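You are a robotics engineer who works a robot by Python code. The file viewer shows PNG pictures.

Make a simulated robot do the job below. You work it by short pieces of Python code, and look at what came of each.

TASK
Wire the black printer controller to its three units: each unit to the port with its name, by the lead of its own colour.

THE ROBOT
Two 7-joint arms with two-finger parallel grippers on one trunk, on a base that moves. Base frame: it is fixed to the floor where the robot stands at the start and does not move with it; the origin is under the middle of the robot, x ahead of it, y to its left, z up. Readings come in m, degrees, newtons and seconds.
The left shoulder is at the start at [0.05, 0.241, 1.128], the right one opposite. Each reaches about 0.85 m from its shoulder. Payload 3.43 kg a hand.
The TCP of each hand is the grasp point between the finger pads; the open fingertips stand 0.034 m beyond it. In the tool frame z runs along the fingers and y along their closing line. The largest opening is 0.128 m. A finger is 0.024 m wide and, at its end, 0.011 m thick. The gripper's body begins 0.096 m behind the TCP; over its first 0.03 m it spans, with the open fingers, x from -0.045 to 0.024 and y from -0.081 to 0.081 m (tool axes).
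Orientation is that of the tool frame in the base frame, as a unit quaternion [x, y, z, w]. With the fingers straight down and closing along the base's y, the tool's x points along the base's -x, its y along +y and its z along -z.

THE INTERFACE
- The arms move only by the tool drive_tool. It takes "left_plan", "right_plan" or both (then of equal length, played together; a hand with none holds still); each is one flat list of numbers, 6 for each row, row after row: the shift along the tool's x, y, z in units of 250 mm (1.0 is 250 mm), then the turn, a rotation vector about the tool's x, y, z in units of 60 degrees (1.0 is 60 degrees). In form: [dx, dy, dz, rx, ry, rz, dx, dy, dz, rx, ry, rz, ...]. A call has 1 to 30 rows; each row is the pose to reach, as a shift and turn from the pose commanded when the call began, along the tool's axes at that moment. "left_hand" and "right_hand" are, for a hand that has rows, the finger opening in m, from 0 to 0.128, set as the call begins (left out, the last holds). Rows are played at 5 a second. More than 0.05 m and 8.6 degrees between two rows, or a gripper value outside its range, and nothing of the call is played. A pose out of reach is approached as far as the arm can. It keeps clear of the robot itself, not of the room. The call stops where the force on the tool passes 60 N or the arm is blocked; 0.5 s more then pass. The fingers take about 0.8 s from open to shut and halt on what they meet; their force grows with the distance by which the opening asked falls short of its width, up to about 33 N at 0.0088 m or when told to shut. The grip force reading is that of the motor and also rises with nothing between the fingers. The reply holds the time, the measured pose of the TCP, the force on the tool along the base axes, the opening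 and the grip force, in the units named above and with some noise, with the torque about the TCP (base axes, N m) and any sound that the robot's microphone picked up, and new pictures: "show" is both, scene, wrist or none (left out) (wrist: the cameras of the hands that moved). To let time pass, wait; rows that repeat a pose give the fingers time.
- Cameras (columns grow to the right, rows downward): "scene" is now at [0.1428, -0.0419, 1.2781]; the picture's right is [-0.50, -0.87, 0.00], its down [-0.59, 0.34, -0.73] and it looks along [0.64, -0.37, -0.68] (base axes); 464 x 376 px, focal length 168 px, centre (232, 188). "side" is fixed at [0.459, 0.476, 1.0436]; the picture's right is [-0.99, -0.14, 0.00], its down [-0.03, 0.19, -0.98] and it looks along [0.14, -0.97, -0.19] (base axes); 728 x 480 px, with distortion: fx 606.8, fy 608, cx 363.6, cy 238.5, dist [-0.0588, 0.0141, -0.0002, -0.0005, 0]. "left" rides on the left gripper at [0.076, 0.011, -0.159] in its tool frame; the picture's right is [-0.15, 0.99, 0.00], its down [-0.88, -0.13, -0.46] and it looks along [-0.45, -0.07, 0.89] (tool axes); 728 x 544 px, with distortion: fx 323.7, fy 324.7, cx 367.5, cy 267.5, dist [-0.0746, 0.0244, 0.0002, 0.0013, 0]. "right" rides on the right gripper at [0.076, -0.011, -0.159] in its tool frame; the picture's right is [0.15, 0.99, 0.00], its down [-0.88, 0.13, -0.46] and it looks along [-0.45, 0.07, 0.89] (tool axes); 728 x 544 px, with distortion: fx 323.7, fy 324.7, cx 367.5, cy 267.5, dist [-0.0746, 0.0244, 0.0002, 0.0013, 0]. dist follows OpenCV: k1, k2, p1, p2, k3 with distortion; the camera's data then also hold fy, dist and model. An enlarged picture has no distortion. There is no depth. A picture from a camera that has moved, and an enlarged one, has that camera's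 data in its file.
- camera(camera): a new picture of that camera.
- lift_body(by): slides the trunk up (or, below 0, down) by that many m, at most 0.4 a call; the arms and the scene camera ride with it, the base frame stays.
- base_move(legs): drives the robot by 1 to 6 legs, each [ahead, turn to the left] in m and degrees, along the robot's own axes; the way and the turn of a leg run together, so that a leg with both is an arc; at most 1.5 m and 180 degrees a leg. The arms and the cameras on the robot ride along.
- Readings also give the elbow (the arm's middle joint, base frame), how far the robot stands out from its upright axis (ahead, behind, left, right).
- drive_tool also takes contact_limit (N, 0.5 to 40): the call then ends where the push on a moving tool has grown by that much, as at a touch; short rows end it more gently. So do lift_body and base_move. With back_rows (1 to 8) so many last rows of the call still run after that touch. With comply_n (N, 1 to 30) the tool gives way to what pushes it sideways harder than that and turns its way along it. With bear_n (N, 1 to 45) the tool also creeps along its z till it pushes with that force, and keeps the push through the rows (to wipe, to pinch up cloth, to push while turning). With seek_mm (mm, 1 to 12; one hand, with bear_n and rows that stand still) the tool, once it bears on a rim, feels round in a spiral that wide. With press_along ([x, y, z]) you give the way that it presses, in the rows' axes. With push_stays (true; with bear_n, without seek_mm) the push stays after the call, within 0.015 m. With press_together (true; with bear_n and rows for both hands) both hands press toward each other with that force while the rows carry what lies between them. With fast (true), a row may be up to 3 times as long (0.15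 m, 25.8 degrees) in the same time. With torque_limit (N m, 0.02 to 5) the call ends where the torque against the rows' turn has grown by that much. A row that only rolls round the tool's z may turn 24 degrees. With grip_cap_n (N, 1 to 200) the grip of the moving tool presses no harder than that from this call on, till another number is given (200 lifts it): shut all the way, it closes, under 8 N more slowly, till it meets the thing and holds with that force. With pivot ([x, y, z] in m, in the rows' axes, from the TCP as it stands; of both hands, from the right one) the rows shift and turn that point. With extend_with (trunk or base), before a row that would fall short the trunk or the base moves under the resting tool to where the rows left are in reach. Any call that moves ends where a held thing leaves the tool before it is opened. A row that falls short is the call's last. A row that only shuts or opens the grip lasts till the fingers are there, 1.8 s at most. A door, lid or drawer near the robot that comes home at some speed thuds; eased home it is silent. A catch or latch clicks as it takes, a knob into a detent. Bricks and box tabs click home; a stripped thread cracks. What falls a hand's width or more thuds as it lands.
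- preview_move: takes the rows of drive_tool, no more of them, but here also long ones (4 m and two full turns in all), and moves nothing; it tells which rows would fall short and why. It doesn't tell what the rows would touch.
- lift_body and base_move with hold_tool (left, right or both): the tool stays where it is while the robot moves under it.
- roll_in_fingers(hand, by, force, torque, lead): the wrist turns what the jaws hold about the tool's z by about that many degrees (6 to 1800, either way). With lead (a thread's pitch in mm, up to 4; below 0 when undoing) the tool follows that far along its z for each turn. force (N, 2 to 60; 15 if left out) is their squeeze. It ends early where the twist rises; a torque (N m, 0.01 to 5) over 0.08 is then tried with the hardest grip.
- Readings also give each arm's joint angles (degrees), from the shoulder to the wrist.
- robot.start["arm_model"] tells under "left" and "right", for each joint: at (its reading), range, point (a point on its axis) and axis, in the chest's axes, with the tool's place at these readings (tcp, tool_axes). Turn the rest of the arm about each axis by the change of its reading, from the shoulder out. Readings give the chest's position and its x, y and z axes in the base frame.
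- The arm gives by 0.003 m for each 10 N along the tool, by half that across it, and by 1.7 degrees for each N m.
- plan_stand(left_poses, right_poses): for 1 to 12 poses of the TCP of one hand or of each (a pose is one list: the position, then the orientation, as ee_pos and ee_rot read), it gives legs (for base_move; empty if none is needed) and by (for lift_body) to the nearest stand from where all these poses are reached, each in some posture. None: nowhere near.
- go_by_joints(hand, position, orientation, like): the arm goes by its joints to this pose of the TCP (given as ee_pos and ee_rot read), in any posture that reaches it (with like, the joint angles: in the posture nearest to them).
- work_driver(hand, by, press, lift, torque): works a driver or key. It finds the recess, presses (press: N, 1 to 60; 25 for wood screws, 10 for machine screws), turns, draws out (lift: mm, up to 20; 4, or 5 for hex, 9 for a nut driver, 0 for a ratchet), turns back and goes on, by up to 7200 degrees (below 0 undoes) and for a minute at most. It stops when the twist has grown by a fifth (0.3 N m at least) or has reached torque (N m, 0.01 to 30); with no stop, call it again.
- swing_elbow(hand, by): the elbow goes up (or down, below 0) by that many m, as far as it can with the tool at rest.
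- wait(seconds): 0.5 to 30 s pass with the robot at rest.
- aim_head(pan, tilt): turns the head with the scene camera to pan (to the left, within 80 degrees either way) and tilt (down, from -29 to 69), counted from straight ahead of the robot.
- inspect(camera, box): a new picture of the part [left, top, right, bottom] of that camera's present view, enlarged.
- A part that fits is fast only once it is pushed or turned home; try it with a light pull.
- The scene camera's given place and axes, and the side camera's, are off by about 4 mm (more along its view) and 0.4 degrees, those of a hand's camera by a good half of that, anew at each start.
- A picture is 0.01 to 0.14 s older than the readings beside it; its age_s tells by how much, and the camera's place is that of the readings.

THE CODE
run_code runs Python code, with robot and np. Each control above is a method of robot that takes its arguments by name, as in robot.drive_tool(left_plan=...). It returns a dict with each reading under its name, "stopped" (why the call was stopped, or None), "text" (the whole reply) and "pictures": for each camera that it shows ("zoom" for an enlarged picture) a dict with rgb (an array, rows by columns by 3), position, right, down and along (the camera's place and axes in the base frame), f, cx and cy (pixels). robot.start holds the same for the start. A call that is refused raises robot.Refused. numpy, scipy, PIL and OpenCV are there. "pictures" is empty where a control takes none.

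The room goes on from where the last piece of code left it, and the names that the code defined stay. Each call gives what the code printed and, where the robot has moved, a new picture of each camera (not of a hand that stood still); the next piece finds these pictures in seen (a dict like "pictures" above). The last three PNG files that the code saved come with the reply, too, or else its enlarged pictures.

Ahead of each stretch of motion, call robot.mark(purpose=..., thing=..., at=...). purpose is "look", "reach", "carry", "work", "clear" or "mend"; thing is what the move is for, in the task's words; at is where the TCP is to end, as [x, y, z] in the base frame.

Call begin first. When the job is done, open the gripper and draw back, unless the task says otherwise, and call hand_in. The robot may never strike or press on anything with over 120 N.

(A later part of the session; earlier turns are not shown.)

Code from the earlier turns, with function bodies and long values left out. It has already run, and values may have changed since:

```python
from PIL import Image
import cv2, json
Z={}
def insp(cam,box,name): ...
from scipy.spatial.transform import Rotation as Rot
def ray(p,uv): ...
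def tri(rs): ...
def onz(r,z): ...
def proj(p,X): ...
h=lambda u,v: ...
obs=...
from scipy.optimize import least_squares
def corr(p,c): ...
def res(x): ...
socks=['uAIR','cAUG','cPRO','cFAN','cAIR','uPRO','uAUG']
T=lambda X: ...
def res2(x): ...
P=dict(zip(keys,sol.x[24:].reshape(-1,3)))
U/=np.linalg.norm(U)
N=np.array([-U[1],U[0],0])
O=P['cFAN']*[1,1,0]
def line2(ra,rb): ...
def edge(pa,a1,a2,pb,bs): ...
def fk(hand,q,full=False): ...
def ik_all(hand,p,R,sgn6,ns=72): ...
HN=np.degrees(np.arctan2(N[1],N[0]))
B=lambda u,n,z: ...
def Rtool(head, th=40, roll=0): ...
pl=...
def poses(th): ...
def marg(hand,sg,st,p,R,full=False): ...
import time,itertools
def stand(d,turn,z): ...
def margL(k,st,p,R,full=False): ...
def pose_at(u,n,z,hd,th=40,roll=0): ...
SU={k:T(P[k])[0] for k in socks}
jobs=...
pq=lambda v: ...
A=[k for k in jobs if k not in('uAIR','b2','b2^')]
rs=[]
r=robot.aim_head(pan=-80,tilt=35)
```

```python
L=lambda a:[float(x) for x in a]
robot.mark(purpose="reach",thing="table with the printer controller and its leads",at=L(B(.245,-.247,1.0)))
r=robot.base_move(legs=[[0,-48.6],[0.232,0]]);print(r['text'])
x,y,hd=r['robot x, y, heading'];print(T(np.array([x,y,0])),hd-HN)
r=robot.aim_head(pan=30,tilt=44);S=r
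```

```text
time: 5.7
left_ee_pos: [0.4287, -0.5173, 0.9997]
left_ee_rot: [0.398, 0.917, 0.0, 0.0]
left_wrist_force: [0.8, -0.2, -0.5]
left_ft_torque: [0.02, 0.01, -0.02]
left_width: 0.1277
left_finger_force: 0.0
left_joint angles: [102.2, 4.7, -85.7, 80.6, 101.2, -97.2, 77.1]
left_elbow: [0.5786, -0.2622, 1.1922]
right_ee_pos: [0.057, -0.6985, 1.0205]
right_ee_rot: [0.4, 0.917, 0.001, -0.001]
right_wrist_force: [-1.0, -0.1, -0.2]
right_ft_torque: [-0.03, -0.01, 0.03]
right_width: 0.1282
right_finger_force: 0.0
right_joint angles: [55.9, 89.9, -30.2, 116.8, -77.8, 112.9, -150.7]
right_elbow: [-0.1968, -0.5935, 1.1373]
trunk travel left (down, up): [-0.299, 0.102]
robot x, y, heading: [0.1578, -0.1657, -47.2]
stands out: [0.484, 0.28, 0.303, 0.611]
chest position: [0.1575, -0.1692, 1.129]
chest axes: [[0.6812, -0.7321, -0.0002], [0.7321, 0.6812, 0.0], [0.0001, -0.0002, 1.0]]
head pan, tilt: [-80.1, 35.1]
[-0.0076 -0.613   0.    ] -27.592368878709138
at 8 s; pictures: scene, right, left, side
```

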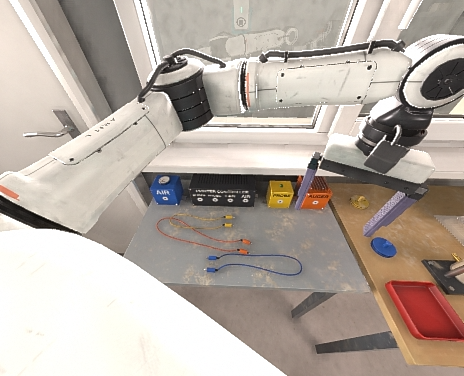

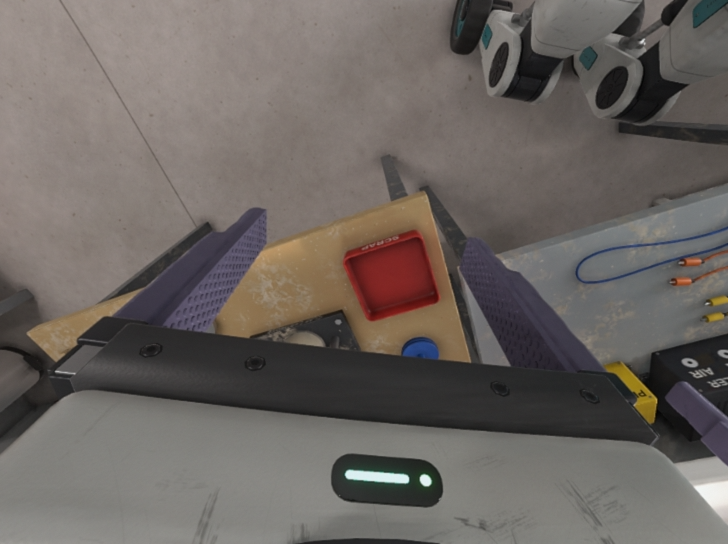

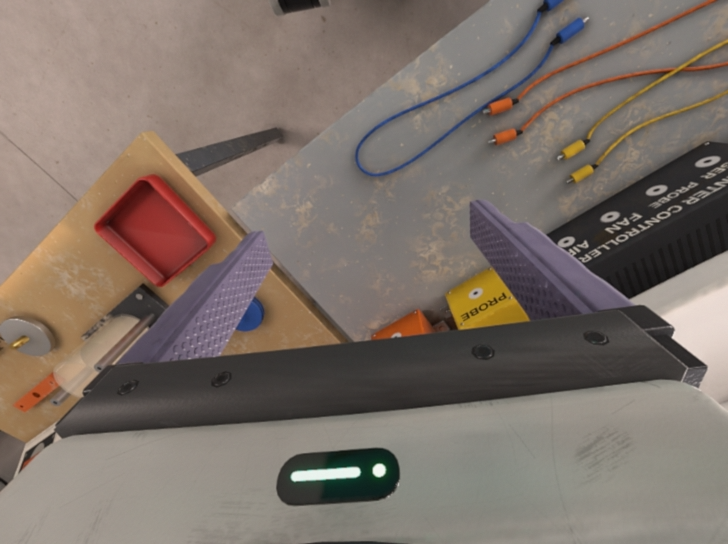

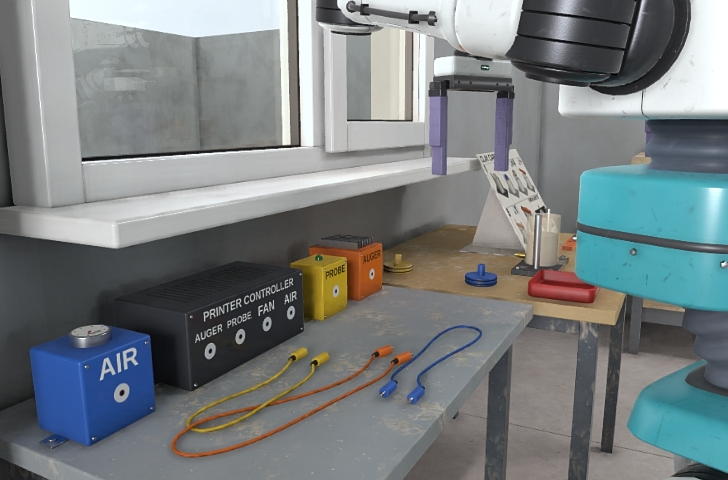

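```python
print(S['left_ee_rot'],S['left_ee_pos'])
def cam(c):
    r=robot.camera(camera=c);return r['pictures'][c]
def zoom_at(c,X,mag=6,full=None):
    p=full or cam(c);Hh,Ww=p['rgb'].shape[:2];u,v=proj(p,X);w,hh=Ww/mag,Hh/mag
    if not(0<=u<Ww and 0<=v<Hh) or (X-p['position'])@p['along']<=0:return None
    l=int(np.clip(u-w/2,0,Ww-w));t=int(np.clip(v-hh/2,0,Hh-hh))
    z=robot.inspect(camera=c,box=[l,t,l+int(w),t+int(hh)])['pictures']['zoom'];z['cam']=c;return z
def projv(p,X):
    d=np.atleast_2d(X)-p['position'];w=d@p['along'];return np.c_[p['f']*(d@p['right'])/w+p['cx'],p['f']*(d@p['down'])/w+p['cy']]
ZZ=np.array([0,0,1.])
def ortho(p,C,a,b,ra,rb,s=0.0001):
    ga=np.arange(-ra,ra+s/2,s);gb=np.arange(-rb,rb+s/2,s);A_,B_=np.meshgrid(ga,gb)
    uv=projv(p,C+A_.reshape(-1,1)*a+B_.reshape(-1,1)*b).astype('float32')-0.5
    return cv2.remap(np.ascontiguousarray(p['rgb']),uv[:,0].reshape(A_.shape),uv[:,1].reshape(A_.shape),cv2.INTER_LINEAR)
def ring(p,X,rr=.035):
    im=ortho(p,X,U,-ZZ,rr,rr);g=cv2.GaussianBlur(im.min(2),(0,0),2).astype(float);best=None
    hi=np.percentile(g,97.5);lo=np.percentile(g,50)
    cs,_=cv2.findContours((g>(hi+lo)/2).astype('uint8'),cv2.RETR_EXTERNAL,cv2.CHAIN_APPROX_NONE)
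    for c in cs:
        if len(c)<300:continue
        q=c[:,0,:].astype(float);s=np.linalg.lstsq(np.c_[2*q,np.ones(len(q))],(q**2).sum(1),rcond=None)[0]
        R_=np.sqrt(s[2]+s[0]**2+s[1]**2);e=np.std(np.linalg.norm(q-s[:2],axis=1))
        if 80<R_<140 and e<5 and(best is None or e<best[2]):best=(s[:2],R_,e)
    if best is None:return None
    c=best[0]*1e-4-rr;Y=X+c[0]*U-c[1]*ZZ
    return projv(p,Y)[0],Y,best[1]*1e-4,best[2]
OB=[]  # (pic data, point name, uv, sigma px, stand)
slim=lambda p:{k:v for k,v in p.items() if k!='rgb'}
cn={'c':'scene0','s':'side','l':'left','r':'right'}
for k,o in obs.items():
    for n,uv in o:
        OB.append((dict(slim(Z[n]),cam=cn[n[0]]),k,np.array(uv,float),2.5 if('tip' in k or'rear' in k or k=='led') else 1.2,0))
def rings(c,names=socks,stand=1,add=True):
    f=cam(c);out={}
    for k in names:
        z=zoom_at(c,P[k],6 if np.linalg.norm(P[k]-f['position'])>.3 else 3.5,f)
        if z is None:continue
        r=ring(z,P[k])
        if r is None:print(c,k,'none');continue
        print(c,k,((T(r[1])-T(P[k]))*1000).round(2),round(r[2]*1000,2),round(r[3],1))
        if add:OB.append((slim(z),k,r[0],0.7,stand))
        out[k]=z
    return out
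for c in['side','scene','left','right']:rings(c)
fl=cam('left');ims=[]
for k,(u,n,hd) in pl.items():
    z=zoom_at('left',B(u,n,.7075),6,fl)
    if z is None:continue
    Z['L'+k]=z;ims.append(ortho(z,B(u,n,.7075),U,-N,.04,.03,.0002))
while len(ims)<6:ims.append(ims[0]*0)
Image.fromarray(np.vstack([np.hstack(ims[i:i+2]) for i in(0,2,4)])).save('o.png')
```

```text
[0.398, 0.917, 0.0, 0.0] [0.4291, -0.5176, 0.9999]
side uAIR [ 2.41 -0.   -5.74] 10.98 0.4
side cAUG [ 3.49 -0.   -6.28] 11.04 0.4
side cPRO [ 4.23 -0.   -6.43] 11.06 0.5
side cFAN [ 4.74  0.   -6.7 ] 11.11 0.6
side cAIR [ 5.35  0.   -6.71] 11.03 0.5
side uPRO [ 7.18  0.   -7.25] 11.13 0.8
side uAUG [ 9.03  0.   -7.18] 11.12 0.9
scene uAIR [ 0.69 -0.    7.93] 10.96 1.2
scene cAUG [-0.58 -0.    8.74] 10.93 1.0
scene cPRO [-0.98 -0.    9.24] 10.89 1.2
scene cFAN [-1.69 -0.    9.54] 10.95 1.2
scene cAIR [-2.43 -0.    9.97] 10.9 1.2
scene uPRO [-4.24 -0.   10.83] 10.87 0.8
scene uAUG [-5.5  -0.   12.42] 10.84 0.7
left cAUG [-3.75  0.    1.42] 11.08 0.4
left cPRO [-3.13 -0.    1.37] 11.05 0.4
left cFAN [-3.05 -0.    1.04] 11.1 0.5
left cAIR [-2.72 -0.    0.98] 10.83 0.5
left uPRO [-2.09 -0.    0.41] 11.06 0.4
left uAUG none
right cFAN none
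right cAIR [2.28 0.   0.3 ] 11.0 0.5
right uPRO none
right uAUG none
at 8 s; pictures: o.png
```

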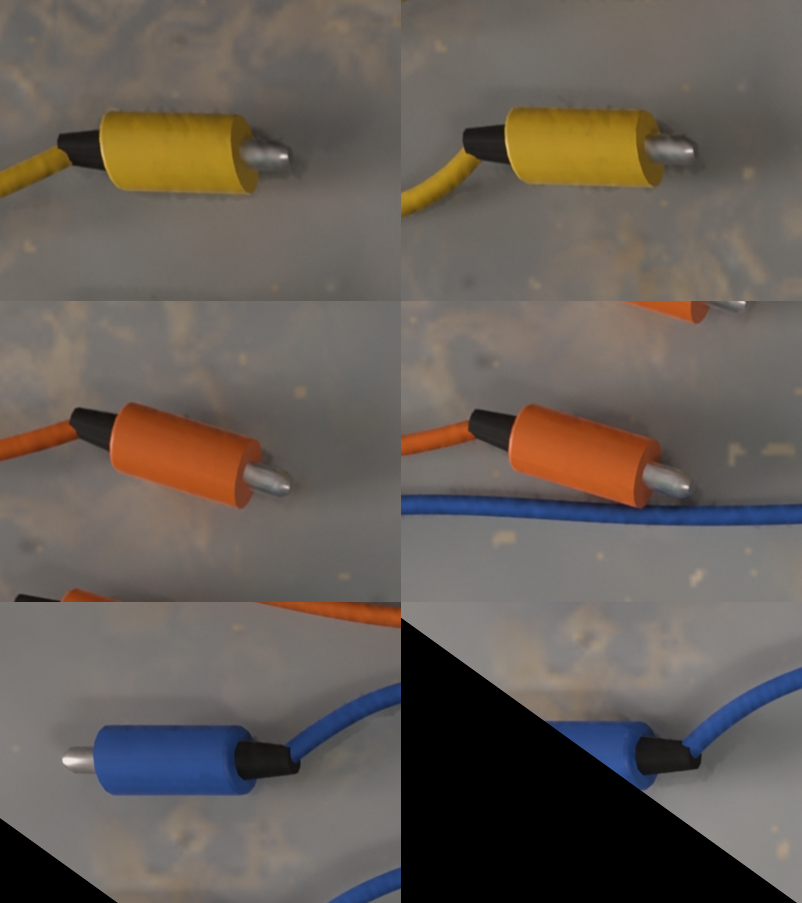

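```python
def addpl(z,k,C,tip=None,rear=None,s=.0002,c=(200,150),stand=1,sg=2.):
    for nm,q in(('tip',tip),('rear',rear)):
        if q is None:continue
        X=C+(q[0]-c[0])*s*U-(q[1]-c[1])*s*N;OB.append((slim(z),k+nm,projv(z,X)[0],sg,stand));P.setdefault(k+nm,X)
for k,t_,r_ in[('y1',(291,157),(61,148)),('y2',(295,152),(64,144)),('o1',(290,186),(75,120)),('o2',(290,188),(72,122)),('b1',(62,158),(296,158))]:
    addpl(Z['L'+k],k,B(*pl[k][:2],.7075),t_,r_)
OB.append((dict(slim(Z['c4']),cam='scene0'),'y1tip',np.array(h(440,127)),2.5,0))
CAMS=['scene','side','left','right'];CC={c:np.zeros(6) for c in CAMS}
def fix(p,c=None,name=None):
    c=CC[(name or p['cam']).rstrip('0')] if c is None else c
    M=np.c_[p['right'],p['down'],p['along']];q=dict(p);q['position']=p['position']+M@c[:3]
    M=M@cv2.Rodrigues(np.array(c[3:],float))[0];q['right'],q['down'],q['along']=M.T;return q
def BA(cur=1,verbose=True):
    global U,N,O,HN
    ks=sorted({o[1] for o in OB});shots=[];si=[]
    for o in OB:
        for j,s in enumerate(shots):
            if s[0]==o[0]['cam'] and np.linalg.norm(s[1]-o[0]['position'])<.002:si.append(j);break
        else:shots.append((o[0]['cam'],o[0]['position']));si.append(len(shots)-1)
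    si=np.array(si);ci=np.array([CAMS.index(o[0]['cam'].rstrip('0')) for o in OB]);ki=np.array([ks.index(o[1]) for o in OB])
    sti=np.array([cur if o[0]['cam']=='side' else o[4] for o in OB])
    Ms=np.array([np.c_[o[0]['right'],o[0]['down'],o[0]['along']] for o in OB]);ps=np.array([o[0]['position'] for o in OB])
    f=np.array([o[0]['f'] for o in OB]);uv=np.array([o[2]-[o[0]['cx'],o[0]['cy']] for o in OB]);sg=np.array([o[3] for o in OB]);ns=len(shots)
    sk=[ks.index(k) for k in socks]
    def rs(x):
        C=x[:24].reshape(4,6);St=x[24:36].reshape(4,3).copy();Sh=x[36:36+6*ns].reshape(-1,6);X=x[36+6*ns:].reshape(-1,3)
        pr=(St/[.002,.002,.002]).ravel();St[cur]=0
        d=X[ki]-ps-np.c_[St[sti,:2],0*f];d=d+St[sti,2:]*np.cross(ZZ,d)
        c=C[ci]+Sh[si];d=np.einsum('nij,ni->nj',Ms,d)-c[:,:3];d=Rot.from_rotvec(-c[:,3:]).apply(d)
        r=(f[:,None]*d[:,:2]/d[:,2:]-uv)/sg[:,None];w=np.array([1,1,.6,.6])[:,None]
        return np.r_[r.ravel(),pr,(C[:,:3]/.003/w).ravel(),(C[:,3:]/.006/w).ravel(),(Sh[:,:3]/.0003).ravel(),(Sh[:,3:]/.001).ravel(),(X[sk,2]-X[sk,2].mean())/.0001]
    x0=np.r_[np.concatenate([CC[c] for c in CAMS]),np.zeros(12+6*ns),np.concatenate([P[k] for k in ks])]
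    s=least_squares(rs,x0,x_scale=1e-3,loss='soft_l1',f_scale=2)
    for i,c in enumerate(CAMS):CC[c]=s.x[6*i:6*i+6]
    P.update(zip(ks,s.x[36+6*ns:].reshape(-1,3)))
    sd_=np.sqrt(np.diag(np.linalg.pinv(s.jac.T@s.jac)))[36+6*ns:].reshape(-1,3)
    if verbose:
        print('rms',np.sqrt(np.mean(s.fun**2)),'stands',s.x[24:36]*1000)
        for c in CAMS:print(c,(CC[c][:3]*1000).round(2),np.degrees(CC[c][3:]).round(2))
        for k in ks:
            if '_' not in k:print(k,T(P[k]),(sd_[ks.index(k)]*1000).round(1))
BA()
def ee(hand,s=None):
    s=s or S;return np.array(s[hand+'_ee_pos']),Rot.from_quat(s[hand+'_ee_rot']).as_matrix()
from scipy.interpolate import PchipInterpolator
def rows(hand,wps,v=.04,w=7.5,n=None,start=None):
    p0,Rs=start or ee(hand)
    W=np.array([np.zeros(6)]+[np.r_[Rs.T@(p-p0),Rot.from_matrix(Rs.T@R).as_rotvec(degrees=True)] for p,R in wps])
    dW=np.diff(W,axis=0);t=np.r_[0,np.cumsum(np.maximum(np.maximum(np.linalg.norm(dW[:,:3],axis=1)/v,np.linalg.norm(dW[:,3:],axis=1)/w),1e-3))]
    f=PchipInterpolator(t,W);k=n or max(2,int(np.ceil(t[-1]*1.15))+1)
    while True:
        vel=np.minimum(1,np.minimum(np.arange(1,k+1)/2.5,np.arange(k,0,-1)/3.));s=np.cumsum(vel)/vel.sum();X=f(s*t[-1])
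        Xa=np.vstack([np.zeros(6),X]);Rr=Rot.from_rotvec(Xa[:,3:],degrees=True)
        if np.linalg.norm(np.diff(Xa[:,:3],axis=0),axis=1).max()<.049 and np.degrees((Rr[:-1].inv()*Rr[1:]).magnitude()).max()<8.4:break
        k+=1
    assert k<=30,k
    return L((X/[.25,.25,.25,60,60,60]).ravel())
def rep(hand):
    p,R=ee(hand);F=np.array(S[hand+'_wrist_force'])
    print('t',S['time'],'stop',S['stopped'],'tipT',T(p+.034*R[:,2]),'F',np.array([F@U,F@N,F[2]]).round(1),'w',S[hand+'_width'],S[hand+'_finger_force'],'q',S[hand+'_joint angles'],'elb',T(np.array(S[hand+'_elbow'])).round(2))
    for l in S['text'].split('\n'):
        if not l.startswith(('time','left_ee','right_ee','left_w','right_w','left_f','right_f','left_j','right_j','left_el','right_el','trunk','robot x','stands','chest','head')):print('  >>',l)
def go(hand,wps,grip=None,v=.04,w=7.5,n=None,**kw):
    global S
    a={hand+'_plan':rows(hand,wps,v,w,n)}
    if grip is not None:a[hand+'_hand']=grip
    S=robot.drive_tool(**a,**kw);rep(hand);return S
def prev(hand,wps,**k):
    r=rows(hand,wps,**k);print(len(r)//6,robot.preview_move(**{hand+'_plan':r})['text'])
print(T(pose_at(0,0,.75,-77,40,6)[0]-.236*Rtool(-77,40,6)[:,2]))
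wp=[pose_at(.08,-.15,.86,-62,28,3),pose_at(-.014,-.066,.745,-77,40,6)]
prev('left',wp+[pose_at(-.002,-.058,.711,-77,40,6)])
```

```text
rms 0.31395866136333106 stands [ 0.1878  0.4216  0.3492 -0.     -0.     -0.      0.     -0.     -0.      0.      0.     -0.    ]
scene [ 0.64  1.59 -0.56] [-0.31  0.12  0.27]
side [ 0.37 -0.37  0.66] [ 0.26 -0.2   0.31]
left [0.71 1.73 1.45] [-0.02 -0.21 -0.12]
right [ 0.67 -0.26 -0.9 ] [-0.06  0.05 -0.04]
b1rear [-0.0265 -0.2284  0.7082] [1.5 1.2 2.2]
b1tip [-0.072  -0.229   0.7094] [1.5 1.3 2.1]
b2rear [-0.0266 -0.2671  0.7081] [1.5 1.3 2.3]
b2tip [-0.0732 -0.2687  0.7103] [1.5 1.7 2.3]
cAIR [0.0639 0.0004 0.7465] [1.9 1.5 2. ]
cAUG [-0.1277  0.0002  0.7465] [1.9 1.5 2. ]
cFAN [-0.0001  0.0004  0.7465] [1.9 1.4 2. ]
cPRO [-0.0638  0.0003  0.7465] [1.9 1.4 2. ]
led [0.209  0.0357 0.8102] [2.3 2.8 2.2]
o1rear [ 0.0442 -0.1586  0.7085] [1.6 1.3 2.1]
o1tip [ 0.0871 -0.1716  0.7094] [1.6 1.3 2.2]
o2rear [ 0.0327 -0.1958  0.7086] [1.5 1.3 2.1]
o2tip [ 0.0759 -0.2085  0.7092] [1.5 1.3 2.2]
uAIR [-0.276   0.0003  0.7465] [2.1 1.6 2. ]
uAUG [0.3516 0.0004 0.7465] [1.9 2.  2. ]
uPRO [0.2076 0.0006 0.7465] [1.9 1.7 2. ]
y1rear [-0.0255 -0.0584  0.7096] [1.9 1.4 2.2]
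y1tip [ 0.0197 -0.0596  0.7088] [2.8 1.5 3.9]
y2rear [-0.0271 -0.0972  0.7091] [1.8 1.4 2.2]
y2tip [ 0.0187 -0.0986  0.7094] [2.3 1.5 3.2]
[-0.1642 -0.0601  0.9557]
15 every row is in reach
at 8 s; pictures: scene, side
```

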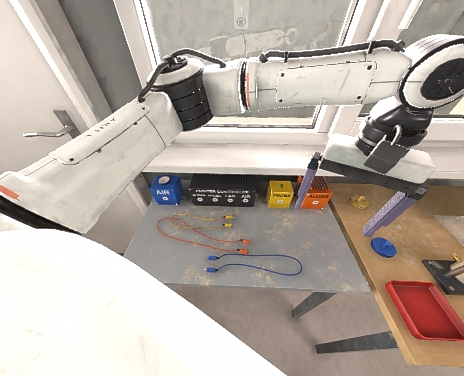

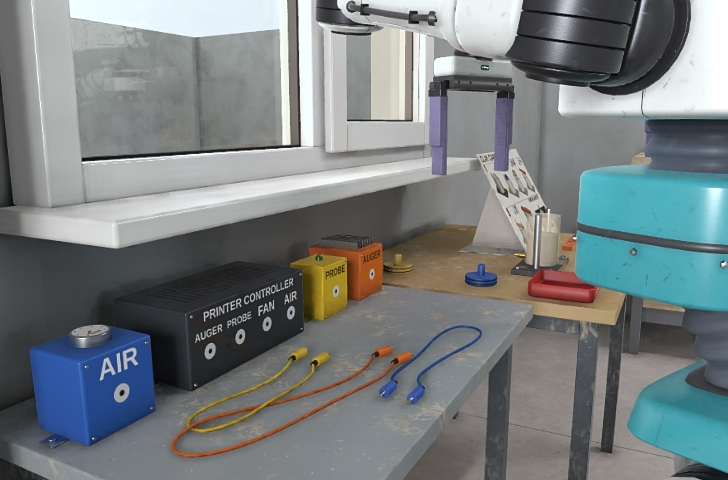

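```python
def boxpts(x,y,z,n=5):return np.array(list(itertools.product(np.linspace(*x,n),np.linspace(*y,n),np.linspace(*z,n))))
ang=np.linspace(0,2*np.pi,24)
HP={'rail':boxpts((-.024,.024),(-.081,.081),(-.096,-.126)),'body':boxpts((-.024,.024),(-.075,.075),(-.126,-.16)),'box':boxpts((-.045,-.024),(-.025,.025),(-.1,-.155)),
'wrist':np.array([[.05*np.cos(a),.05*np.sin(a),z] for a in ang for z in np.linspace(-.16,-.28,9)]),'cam':boxpts((.05,.105),(-.035,.035),(-.15,-.2))}
def clear(pose):
    p,R=pose;out={}
    for k,v in HP.items():
        X=p+v@R.T;n=(X-O)@N;z=X[:,2]
        ds=np.hypot(np.maximum(0,-.045-n),np.maximum(0,np.maximum(.918-z,z-.951))).min()
        db=np.hypot(np.maximum(0,-n),np.maximum(0,z-.812)).min()
        for nm,d in(('sill',ds),('boxes',db),('table',z.min()-.701)):
            if nm not in out or d<out[nm][0]:out[nm]=(round(float(d),3),k)
    return out
for hd,th,ro in[(-91,40,0),(-80,40,3),(-77,40,3),(-75,40,3),(-77,40,6),(-77,35,3),(-77,35,5),(-72,36,0)]:
    print(hd,th,ro,clear(pose_at(-.002,-.059,.711,hd,th,ro)),clear(pose_at(-.012,-.066,.74,hd,th,ro)))
for th in(33,35,37,40):print(th,clear(pose_at(0,-.013,.749,0,th,0)),clear(pose_at(0,-.013,.749,0,th,-25)))
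for hd,ro in[(-91,0),(-87,2)]:print(clear(pose_at(-.004,-.098,.711,hd,37,ro)),clear(pose_at(-.004,-.105,.76,hd,37,ro)))
```

```text
-91 40 0 {'sill': (0.0, 'wrist'), 'boxes': (0.0, 'rail'), 'table': (0.083, 'cam')} {'sill': (0.0, 'wrist'), 'boxes': (0.012, 'rail'), 'table': (0.112, 'cam')}
-80 40 3 {'sill': (0.004, 'wrist'), 'boxes': (0.0, 'rail'), 'table': (0.082, 'cam')} {'sill': (0.006, 'wrist'), 'boxes': (0.018, 'rail'), 'table': (0.111, 'cam')}
-77 40 3 {'sill': (0.012, 'wrist'), 'boxes': (0.005, 'rail'), 'table': (0.082, 'cam')} {'sill': (0.01, 'body'), 'boxes': (0.022, 'rail'), 'table': (0.111, 'cam')}
-75 40 3 {'sill': (0.018, 'wrist'), 'boxes': (0.008, 'rail'), 'table': (0.082, 'cam')} {'sill': (0.01, 'body'), 'boxes': (0.025, 'rail'), 'table': (0.111, 'cam')}
-77 40 6 {'sill': (0.022, 'wrist'), 'boxes': (0.011, 'rail'), 'table': (0.079, 'cam')} {'sill': (0.007, 'body'), 'boxes': (0.028, 'rail'), 'table': (0.108, 'cam')}
-77 35 3 {'sill': (0.006, 'wrist'), 'boxes': (0.005, 'rail'), 'table': (0.098, 'rail')} {'sill': (0.002, 'body'), 'boxes': (0.028, 'rail'), 'table': (0.127, 'rail')}
-77 35 5 {'sill': (0.013, 'wrist'), 'boxes': (0.009, 'rail'), 'table': (0.095, 'rail')} {'sill': (0.0, 'body'), 'boxes': (0.032, 'rail'), 'table': (0.124, 'rail')}
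-72 36 0 {'sill': (0.009, 'wrist'), 'boxes': (0.007, 'rail'), 'table': (0.097, 'cam')} {'sill': (0.007, 'body'), 'boxes': (0.027, 'rail'), 'table': (0.126, 'cam')}
33 {'sill': (0.02, 'box'), 'boxes': (0.087, 'rail'), 'table': (0.144, 'rail')} {'sill': (0.023, 'box'), 'boxes': (0.065, 'rail'), 'table': (0.101, 'rail')}
35 {'sill': (0.026, 'box'), 'boxes': (0.089, 'rail'), 'table': (0.138, 'cam')} {'sill': (0.028, 'box'), 'boxes': (0.069, 'rail'), 'table': (0.098, 'rail')}
37 {'sill': (0.032, 'box'), 'boxes': (0.091, 'rail'), 'table': (0.132, 'cam')} {'sill': (0.034, 'box'), 'boxes': (0.073, 'rail'), 'table': (0.095, 'rail')}
40 {'sill': (0.039, 'box'), 'boxes': (0.094, 'rail'), 'table': (0.121, 'cam')} {'sill': (0.041, 'box'), 'boxes': (0.078, 'rail'), 'table': (0.09, 'rail')}
{'sill': (0.0, 'wrist'), 'boxes': (0.015, 'rail'), 'table': (0.094, 'cam')} {'sill': (0.0, 'body'), 'boxes': (0.044, 'rail'), 'table': (0.143, 'cam')}
{'sill': (0.018, 'wrist'), 'boxes': (0.025, 'rail'), 'table': (0.092, 'cam')} {'sill': (0.0, 'body'), 'boxes': (0.052, 'rail'), 'table': (0.141, 'cam')}
at 8 s; pictures: none, as the robot has not moved
```

```python
def pathposes(hand,wps,**k):
    p0,Rs=ee(hand);X=np.array(rows(hand,wps,**k)).reshape(-1,6)*[.25,.25,.25,60,60,60]
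    return [(p0+Rs@x[:3],Rs@Rot.from_rotvec(x[3:],degrees=True).as_matrix()) for x in X]
def pathclear(hand,wps,**k):
    cs=[clear(q) for q in pathposes(hand,wps,**k)];o={n:min(c[n] for c in cs) for n in cs[0]};print(o);return min(v[0] for v in o.values())
print(clear(pose_at(-.002,-.059,.711,-74,40,3.5)),clear(pose_at(-.004,-.06,.728,-74,40,3.5)))
wp=[pose_at(.07,-.19,.83,-60,29,2),pose_at(0,-.12,.75,-73,39,3.5),pose_at(-.006,-.075,.734,-74,40,3.5)]
if pathclear('left',wp)>.015:
    robot.mark(purpose="reach",thing="first plug of the yellow lead",at=L(pose_at(-.002,-.059,.711,-74,40,3.5)[0]))
    go('left',wp,grip=.028)
    rings('left')
    insp('side',[150,180,450,380],'a')
```

```text
{'sill': (0.022, 'wrist'), 'boxes': (0.011, 'rail'), 'table': (0.081, 'cam')} {'sill': (0.017, 'wrist'), 'boxes': (0.016, 'rail'), 'table': (0.098, 'cam')}
{'sill': (0.016, 'body'), 'boxes': (0.032, 'rail'), 'table': (0.104, 'cam')}
t 11.2 stop None tipT [-0.0059 -0.0767  0.7329] F [0.3 0.7 0.1] w 0.0276 0.1 q [83.7, 72.7, -120.7, 112.6, 64.4, -17.5, 4.3] elb [-0.4  -0.23  1.11]
  >> left joints allow a turn about the tool's z of: [200.0, -180.0]
left cAUG [-5.1   0.   -1.08] 10.95 0.4
left cPRO [-5.29 -0.   -1.2 ] 10.92 0.4
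left cFAN [-5.44  0.   -1.32] 11.01 0.5
left cAIR none
left uPRO none
left uAUG none
a (479, 728, 3) {'position': array([0.459 , 0.476 , 1.0436]), 'right': array([-0.99  , -0.1409,  0.    ]), 'down': array([-0.0266,  0.187 , -0.982 ]), 'along': array([ 0.1383, -0.9722, -0.1888]), 'f': 1442.4, 'cx': 517.1, 'cy': 139.7, 'age_s': 0.118}
at 11 s; pictures: scene, left, side, a.png
```

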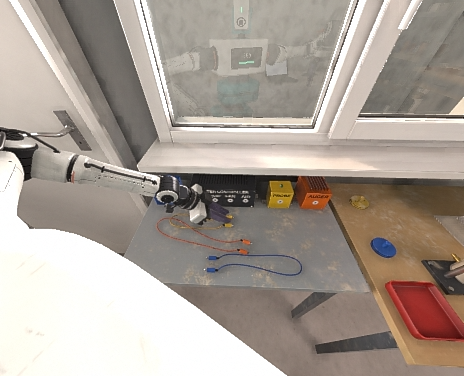

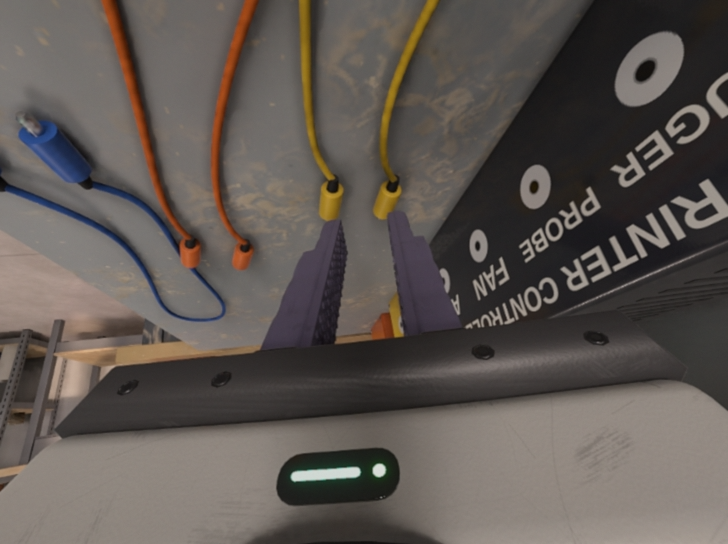

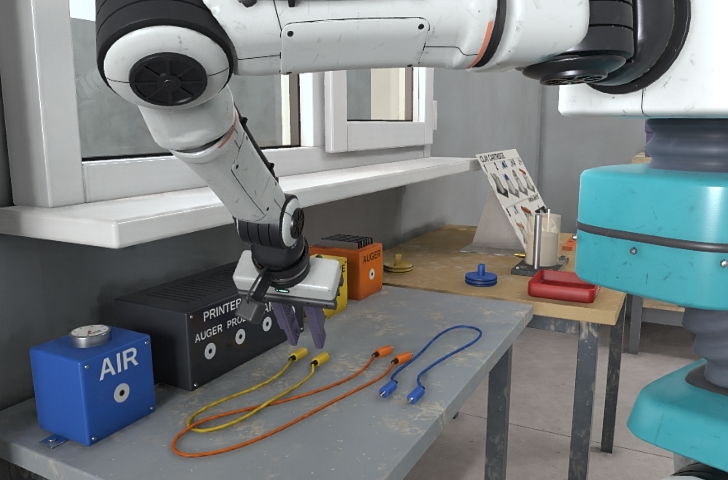

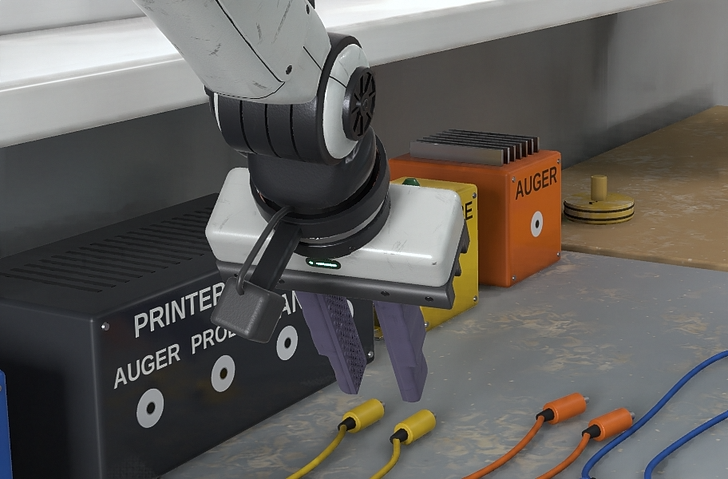

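```python
BA(verbose=True)
def save(z,name,pts=(),lines=()):
    im=np.ascontiguousarray(z['rgb']).copy();q=fix(z)
    for X in pts:
        u,v=projv(q,X)[0]-.5;cv2.drawMarker(im,(int(round(u)),int(round(v))),(255,0,0),cv2.MARKER_CROSS,9,1)
    for ln in lines:
        cv2.polylines(im,[((projv(q,ln)-.5)*16).round().astype('int32')],False,(0,255,0),1,cv2.LINE_AA,4)
    Image.fromarray(im).save(name+'.png')
def fingl(hand,w=None):
    p,R=ee(hand);w=(w or S[hand+'_width'])/2
    return [p+np.array([[.012,s*w,.01],[.012,s*w,.034],[-.012,s*w,.034],[-.012,s*w,.01]])@R.T for s in(-1,1)]+[p+np.array([[.012,s*w,.034],[.012,s*(w+.011),.034]])@R.T for s in(-1,1)]
p,R=ee('left')
z1=zoom_at('left',B(-.01,-.078,.715),5);save(z1,'a',[P[k] for k in['y1rear','y2rear','y1tip','y2tip']],fingl('left'))
z2=zoom_at('side',B(-.01,-.078,.72),6);save(z2,'b',[P[k] for k in['y1rear','y2rear','y1tip','y2tip']],fingl('left'))
z3=zoom_at('left',B(0,-.2,.71),3);save(z3,'c',[P[k] for k in['b1rear','b1tip','o1rear','o2rear']])
```

```text
rms 0.3273186759646779 stands [-0.1173  0.537   0.3578 -0.      0.      0.     -0.     -0.      0.      0.     -0.      0.    ]
scene [0.52 1.62 0.03] [-0.31  0.04  0.24]
side [-0.42  0.6  -1.45] [ 0.25 -0.25  0.29]
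left [0.9  1.42 2.77] [-0.1  -0.11 -0.17]
right [ 0.56  0.01 -0.57] [-0.08  0.04 -0.09]
b1rear [-0.0273 -0.2274  0.7066] [1.1 0.9 1.5]
b1tip [-0.0729 -0.228   0.7077] [1.  1.  1.4]
b2rear [-0.0274 -0.2662  0.7067] [1.2 1.  1.8]
b2tip [-0.074  -0.2676  0.7086] [1.2 1.4 1.8]
cAIR [0.0628 0.0021 0.745 ] [1.  0.8 1.2]
cAUG [-0.1292  0.0017  0.745 ] [0.9 0.9 1.2]
cFAN [-0.0013  0.002   0.745 ] [0.9 0.8 1.2]
cPRO [-0.0652  0.0018  0.745 ] [0.9 0.9 1.2]
led [0.2083 0.0376 0.8087] [1.6 2.4 1.7]
o1rear [ 0.0434 -0.1573  0.7068] [1.1 0.8 1.4]
o1tip [ 0.0864 -0.1702  0.7077] [1.1 0.8 1.5]
o2rear [ 0.032  -0.1946  0.7069] [1.  0.8 1.4]
o2tip [ 0.0753 -0.2072  0.7075] [1.1 0.8 1.5]
uAIR [-0.2778  0.0017  0.745 ] [1.  1.2 1.2]
uAUG [0.3509 0.0022 0.745 ] [1.3 1.  1.2]
uPRO [0.2069 0.0024 0.745 ] [1.1 0.7 1.2]
y1rear [-0.0267 -0.057   0.7079] [1.2 0.9 1.5]
y1tip [ 0.0187 -0.0581  0.7072] [2.4 1.  3.5]
y2rear [-0.0282 -0.0959  0.7074] [1.1 0.9 1.5]
y2tip [ 0.0178 -0.0972  0.708 ] [1.9 1.  2.9]
at 11 s; pictures: a.png, b.png, c.png
```

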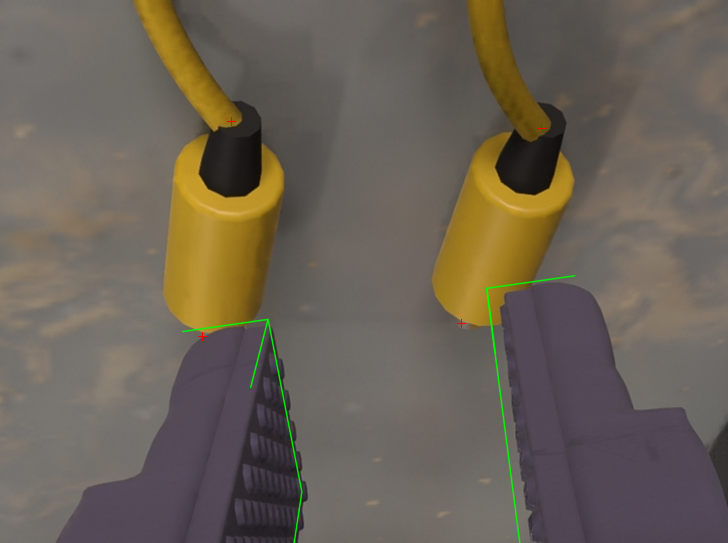

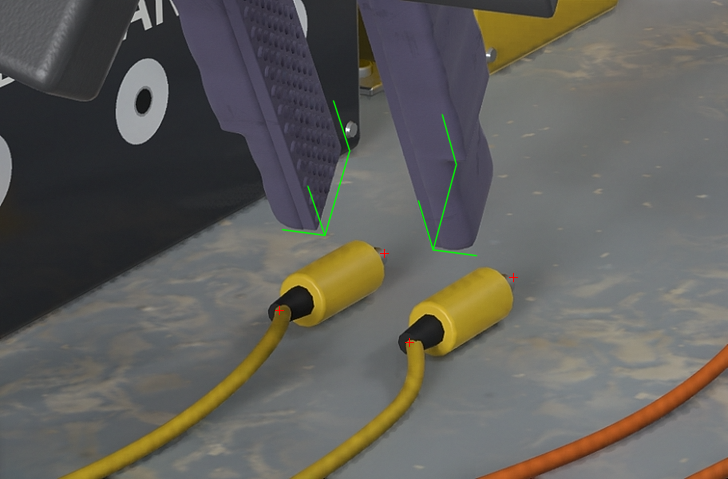

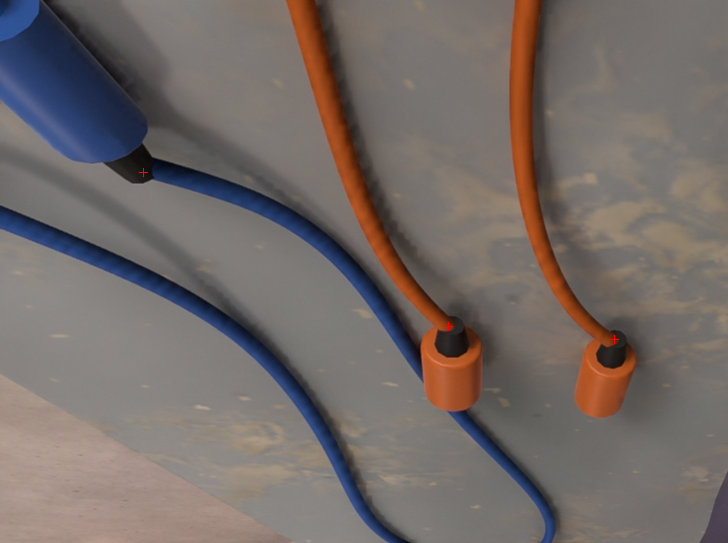

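```python
for k,uv in[('y1rear',(545,122)),('y2rear',(240,120))]:OB.append((slim(z1),k,np.array(uv,float),3.,1))
wp=[pose_at(-.005,-.058,.728,-74,40,3.5),pose_at(-.0037,-.0552,.7098,-74,40,3.5)]
pathclear('left',wp,n=6)
go('left',wp,n=6,contact_limit=5)
def views(hand,pts=(),mag=5,fl=True):
    global z1,z2,z3
    p,R=ee(hand);tp=p+.034*R[:,2];ln=fingl(hand) if fl else()
    z1=zoom_at(hand,tp,mag);save(z1,'a',pts,ln)
    z2=zoom_at('side',tp,6);save(z2,'b',pts,ln)
    z3=zoom_at('scene',tp,10);save(z3,'c',pts)
views('left')
```

```text
{'sill': (0.015, 'wrist'), 'boxes': (0.007, 'rail'), 'table': (0.08, 'cam')}
t 13.1 stop None tipT [-0.0022 -0.0543  0.711 ] F [-0.8 -0.9  0.1] w 0.0276 0.1 q [81.6, 68.0, -121.0, 104.6, 76.9, -13.8, -7.5] elb [-0.39 -0.21  1.1 ]
  >> left joints allow a turn about the tool's z of: [210.0, -180.0]
at 13 s; pictures: scene, left, side, a.png, b.png, c.png
```

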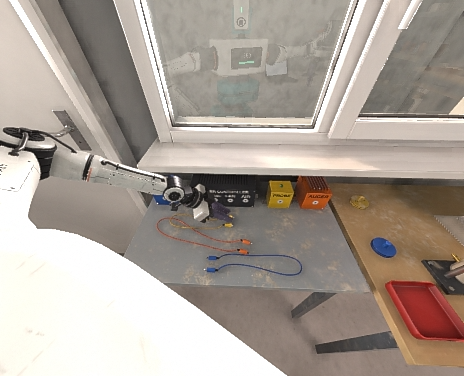

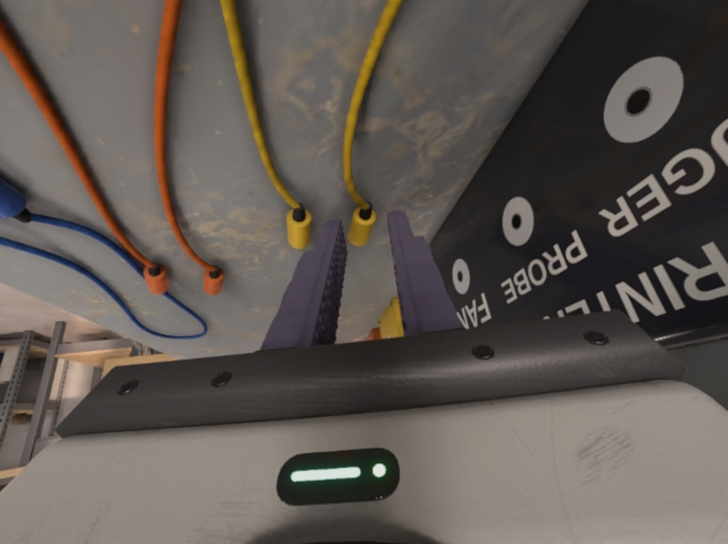

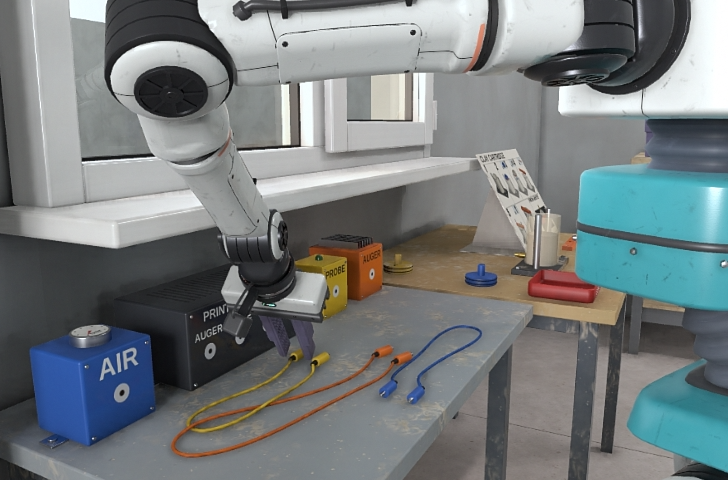

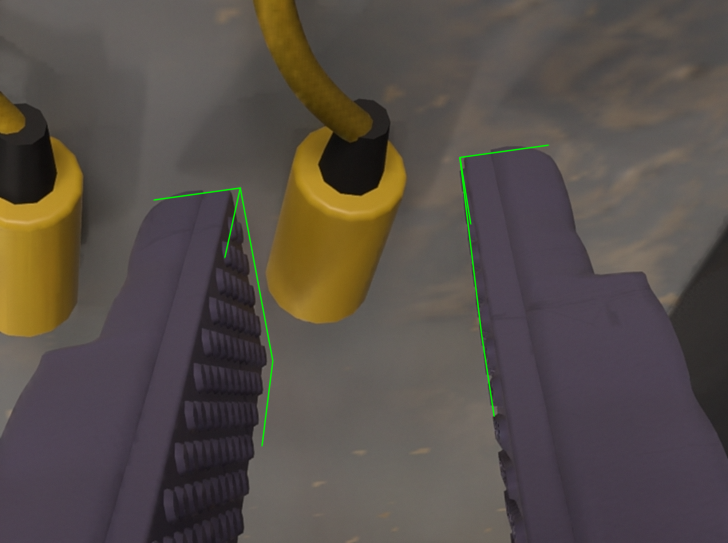

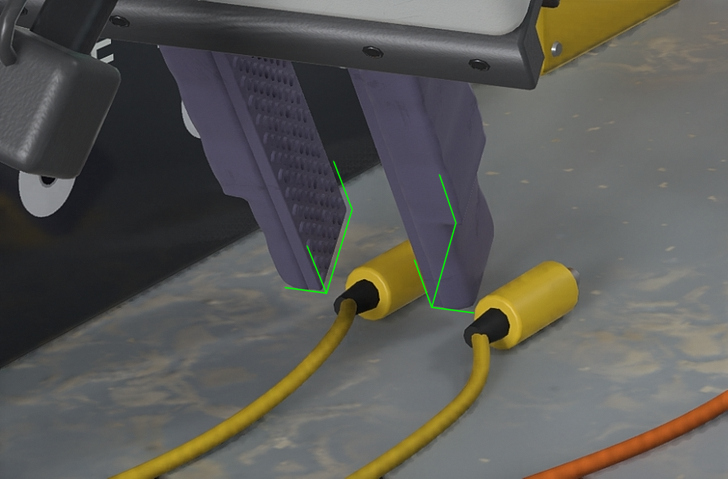

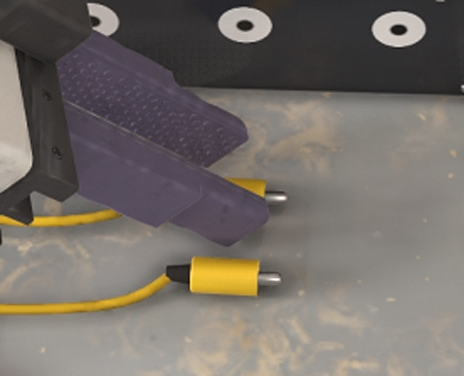

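```python
def hold_rows(hand,pose,k):
    p0,Rs=ee(hand);p,R=pose
    return L(np.tile(np.r_[Rs.T@(p-p0)/.25,Rot.from_matrix(Rs.T@R).as_rotvec(degrees=True)/60],k))
p,R=ee('left')
S=robot.drive_tool(left_plan=hold_rows('left',(p-.0013*U-.0007*N-.0017*ZZ,R),3),left_hand=0.0);rep('left')
views('left')
```

```text
t 13.8 stop None tipT [-0.0034 -0.0538  0.71  ] F [1.4 1.  1.8] w 0.0126 33.1 q [81.3, 68.2, -120.9, 104.6, 76.5, -13.3, -7.4] elb [-0.38 -0.21  1.1 ]
  >> left_mean force: [0.53, -0.79, 2.39]
  >> right_mean force: [0.4, 0.18, 0.16]
  >> left joints allow a turn about the tool's z of: [210.0, -180.0]
at 14 s; pictures: scene, left, side, a.png, b.png, c.png
```

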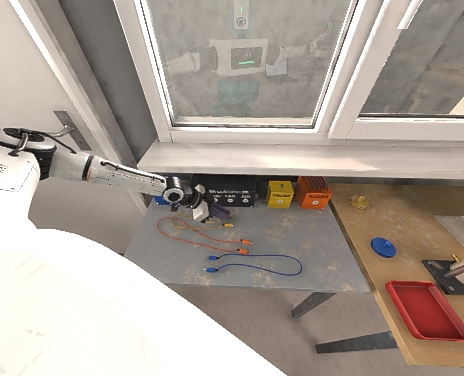

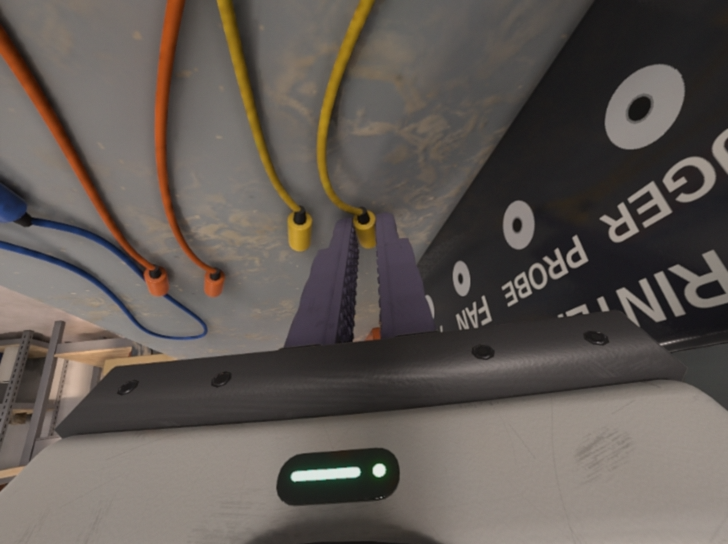

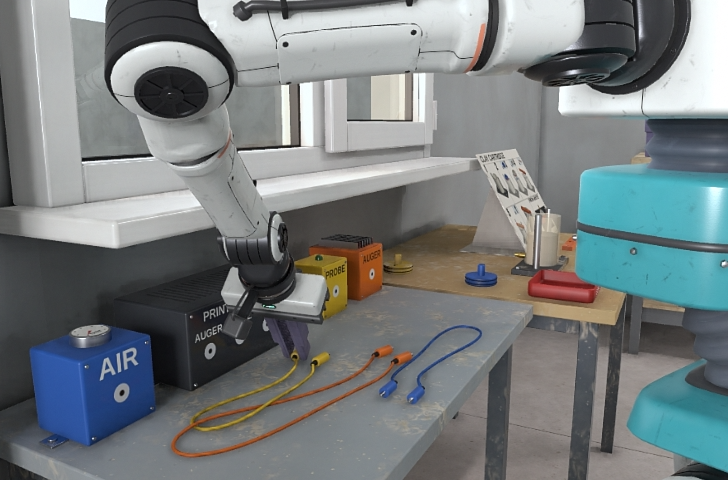

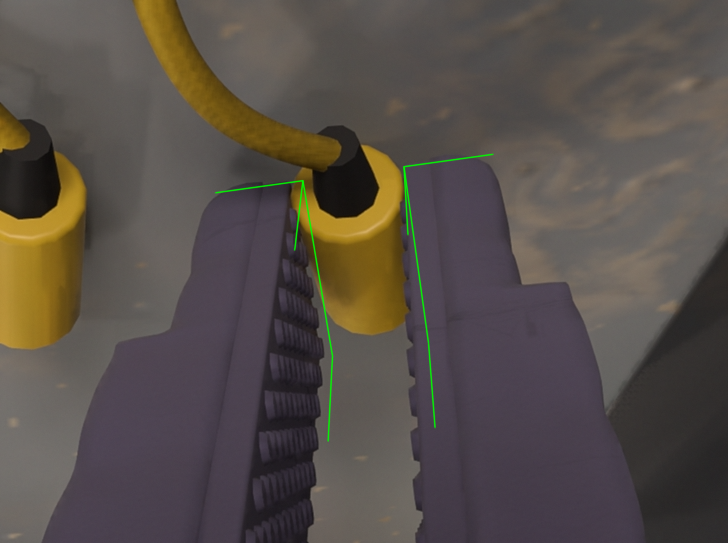

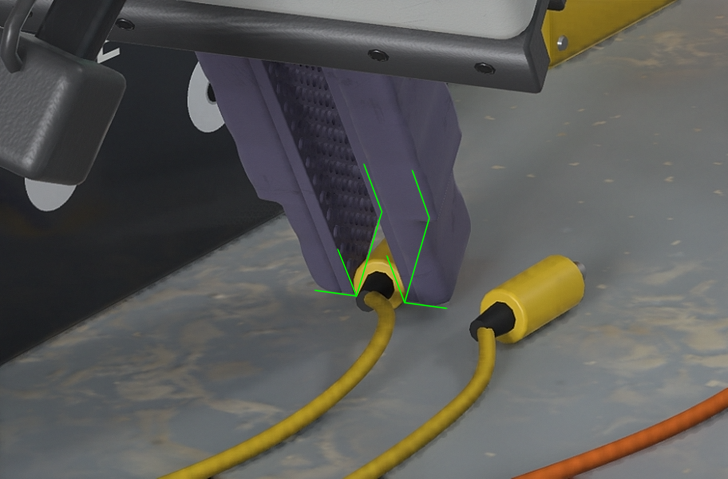

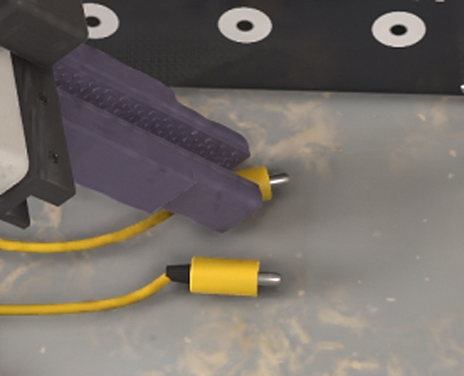

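```python
ST={k:T(P[k]) for k in socks}
u,n,z=ST['cPRO']
wp=[pose_at(-.008,-.058,.73,-66,40,3),pose_at(-.04,-.052,.752,-30,40,1),pose_at(u,n-.032,z+.003,0,40,0)]
prev('left',wp)
if pathclear('left',wp)>.004:
    robot.mark(purpose="carry",thing="yellow plug to the controller's PROBE port",at=L(pose_at(u,n-.013,z+.003,0)[0]))
    go('left',wp)
    rings('left');views('left',[P['cPRO']],fl=False)
```

```text
13 every row is in reach
{'sill': (0.017, 'body'), 'boxes': (0.013, 'rail'), 'table': (0.087, 'cam')}
t 16.9 stop None tipT [-0.0659 -0.032   0.7484] F [ 0.1 -0.2 -0.7] w 0.0126 32.6 q [60.2, 59.3, -91.6, 121.9, 21.9, -82.0, 102.0] elb [-0.35 -0.2   1.04]
  >> left joints allow a turn about the tool's z of: [300.0, -150.0]
left uAIR [-4.11 -0.   -1.42] 11.23 0.5
left cAUG [-0.53  0.   -2.08] 11.24 0.3
left cPRO none
left cFAN [ 2.07 -0.   -2.66] 11.31 0.5
left cAIR [ 3.28  0.   -2.96] 11.24 0.4
left uPRO [ 6.12  0.   -3.63] 11.22 0.4
at 17 s; pictures: scene, left, side, a.png, b.png, c.png
```

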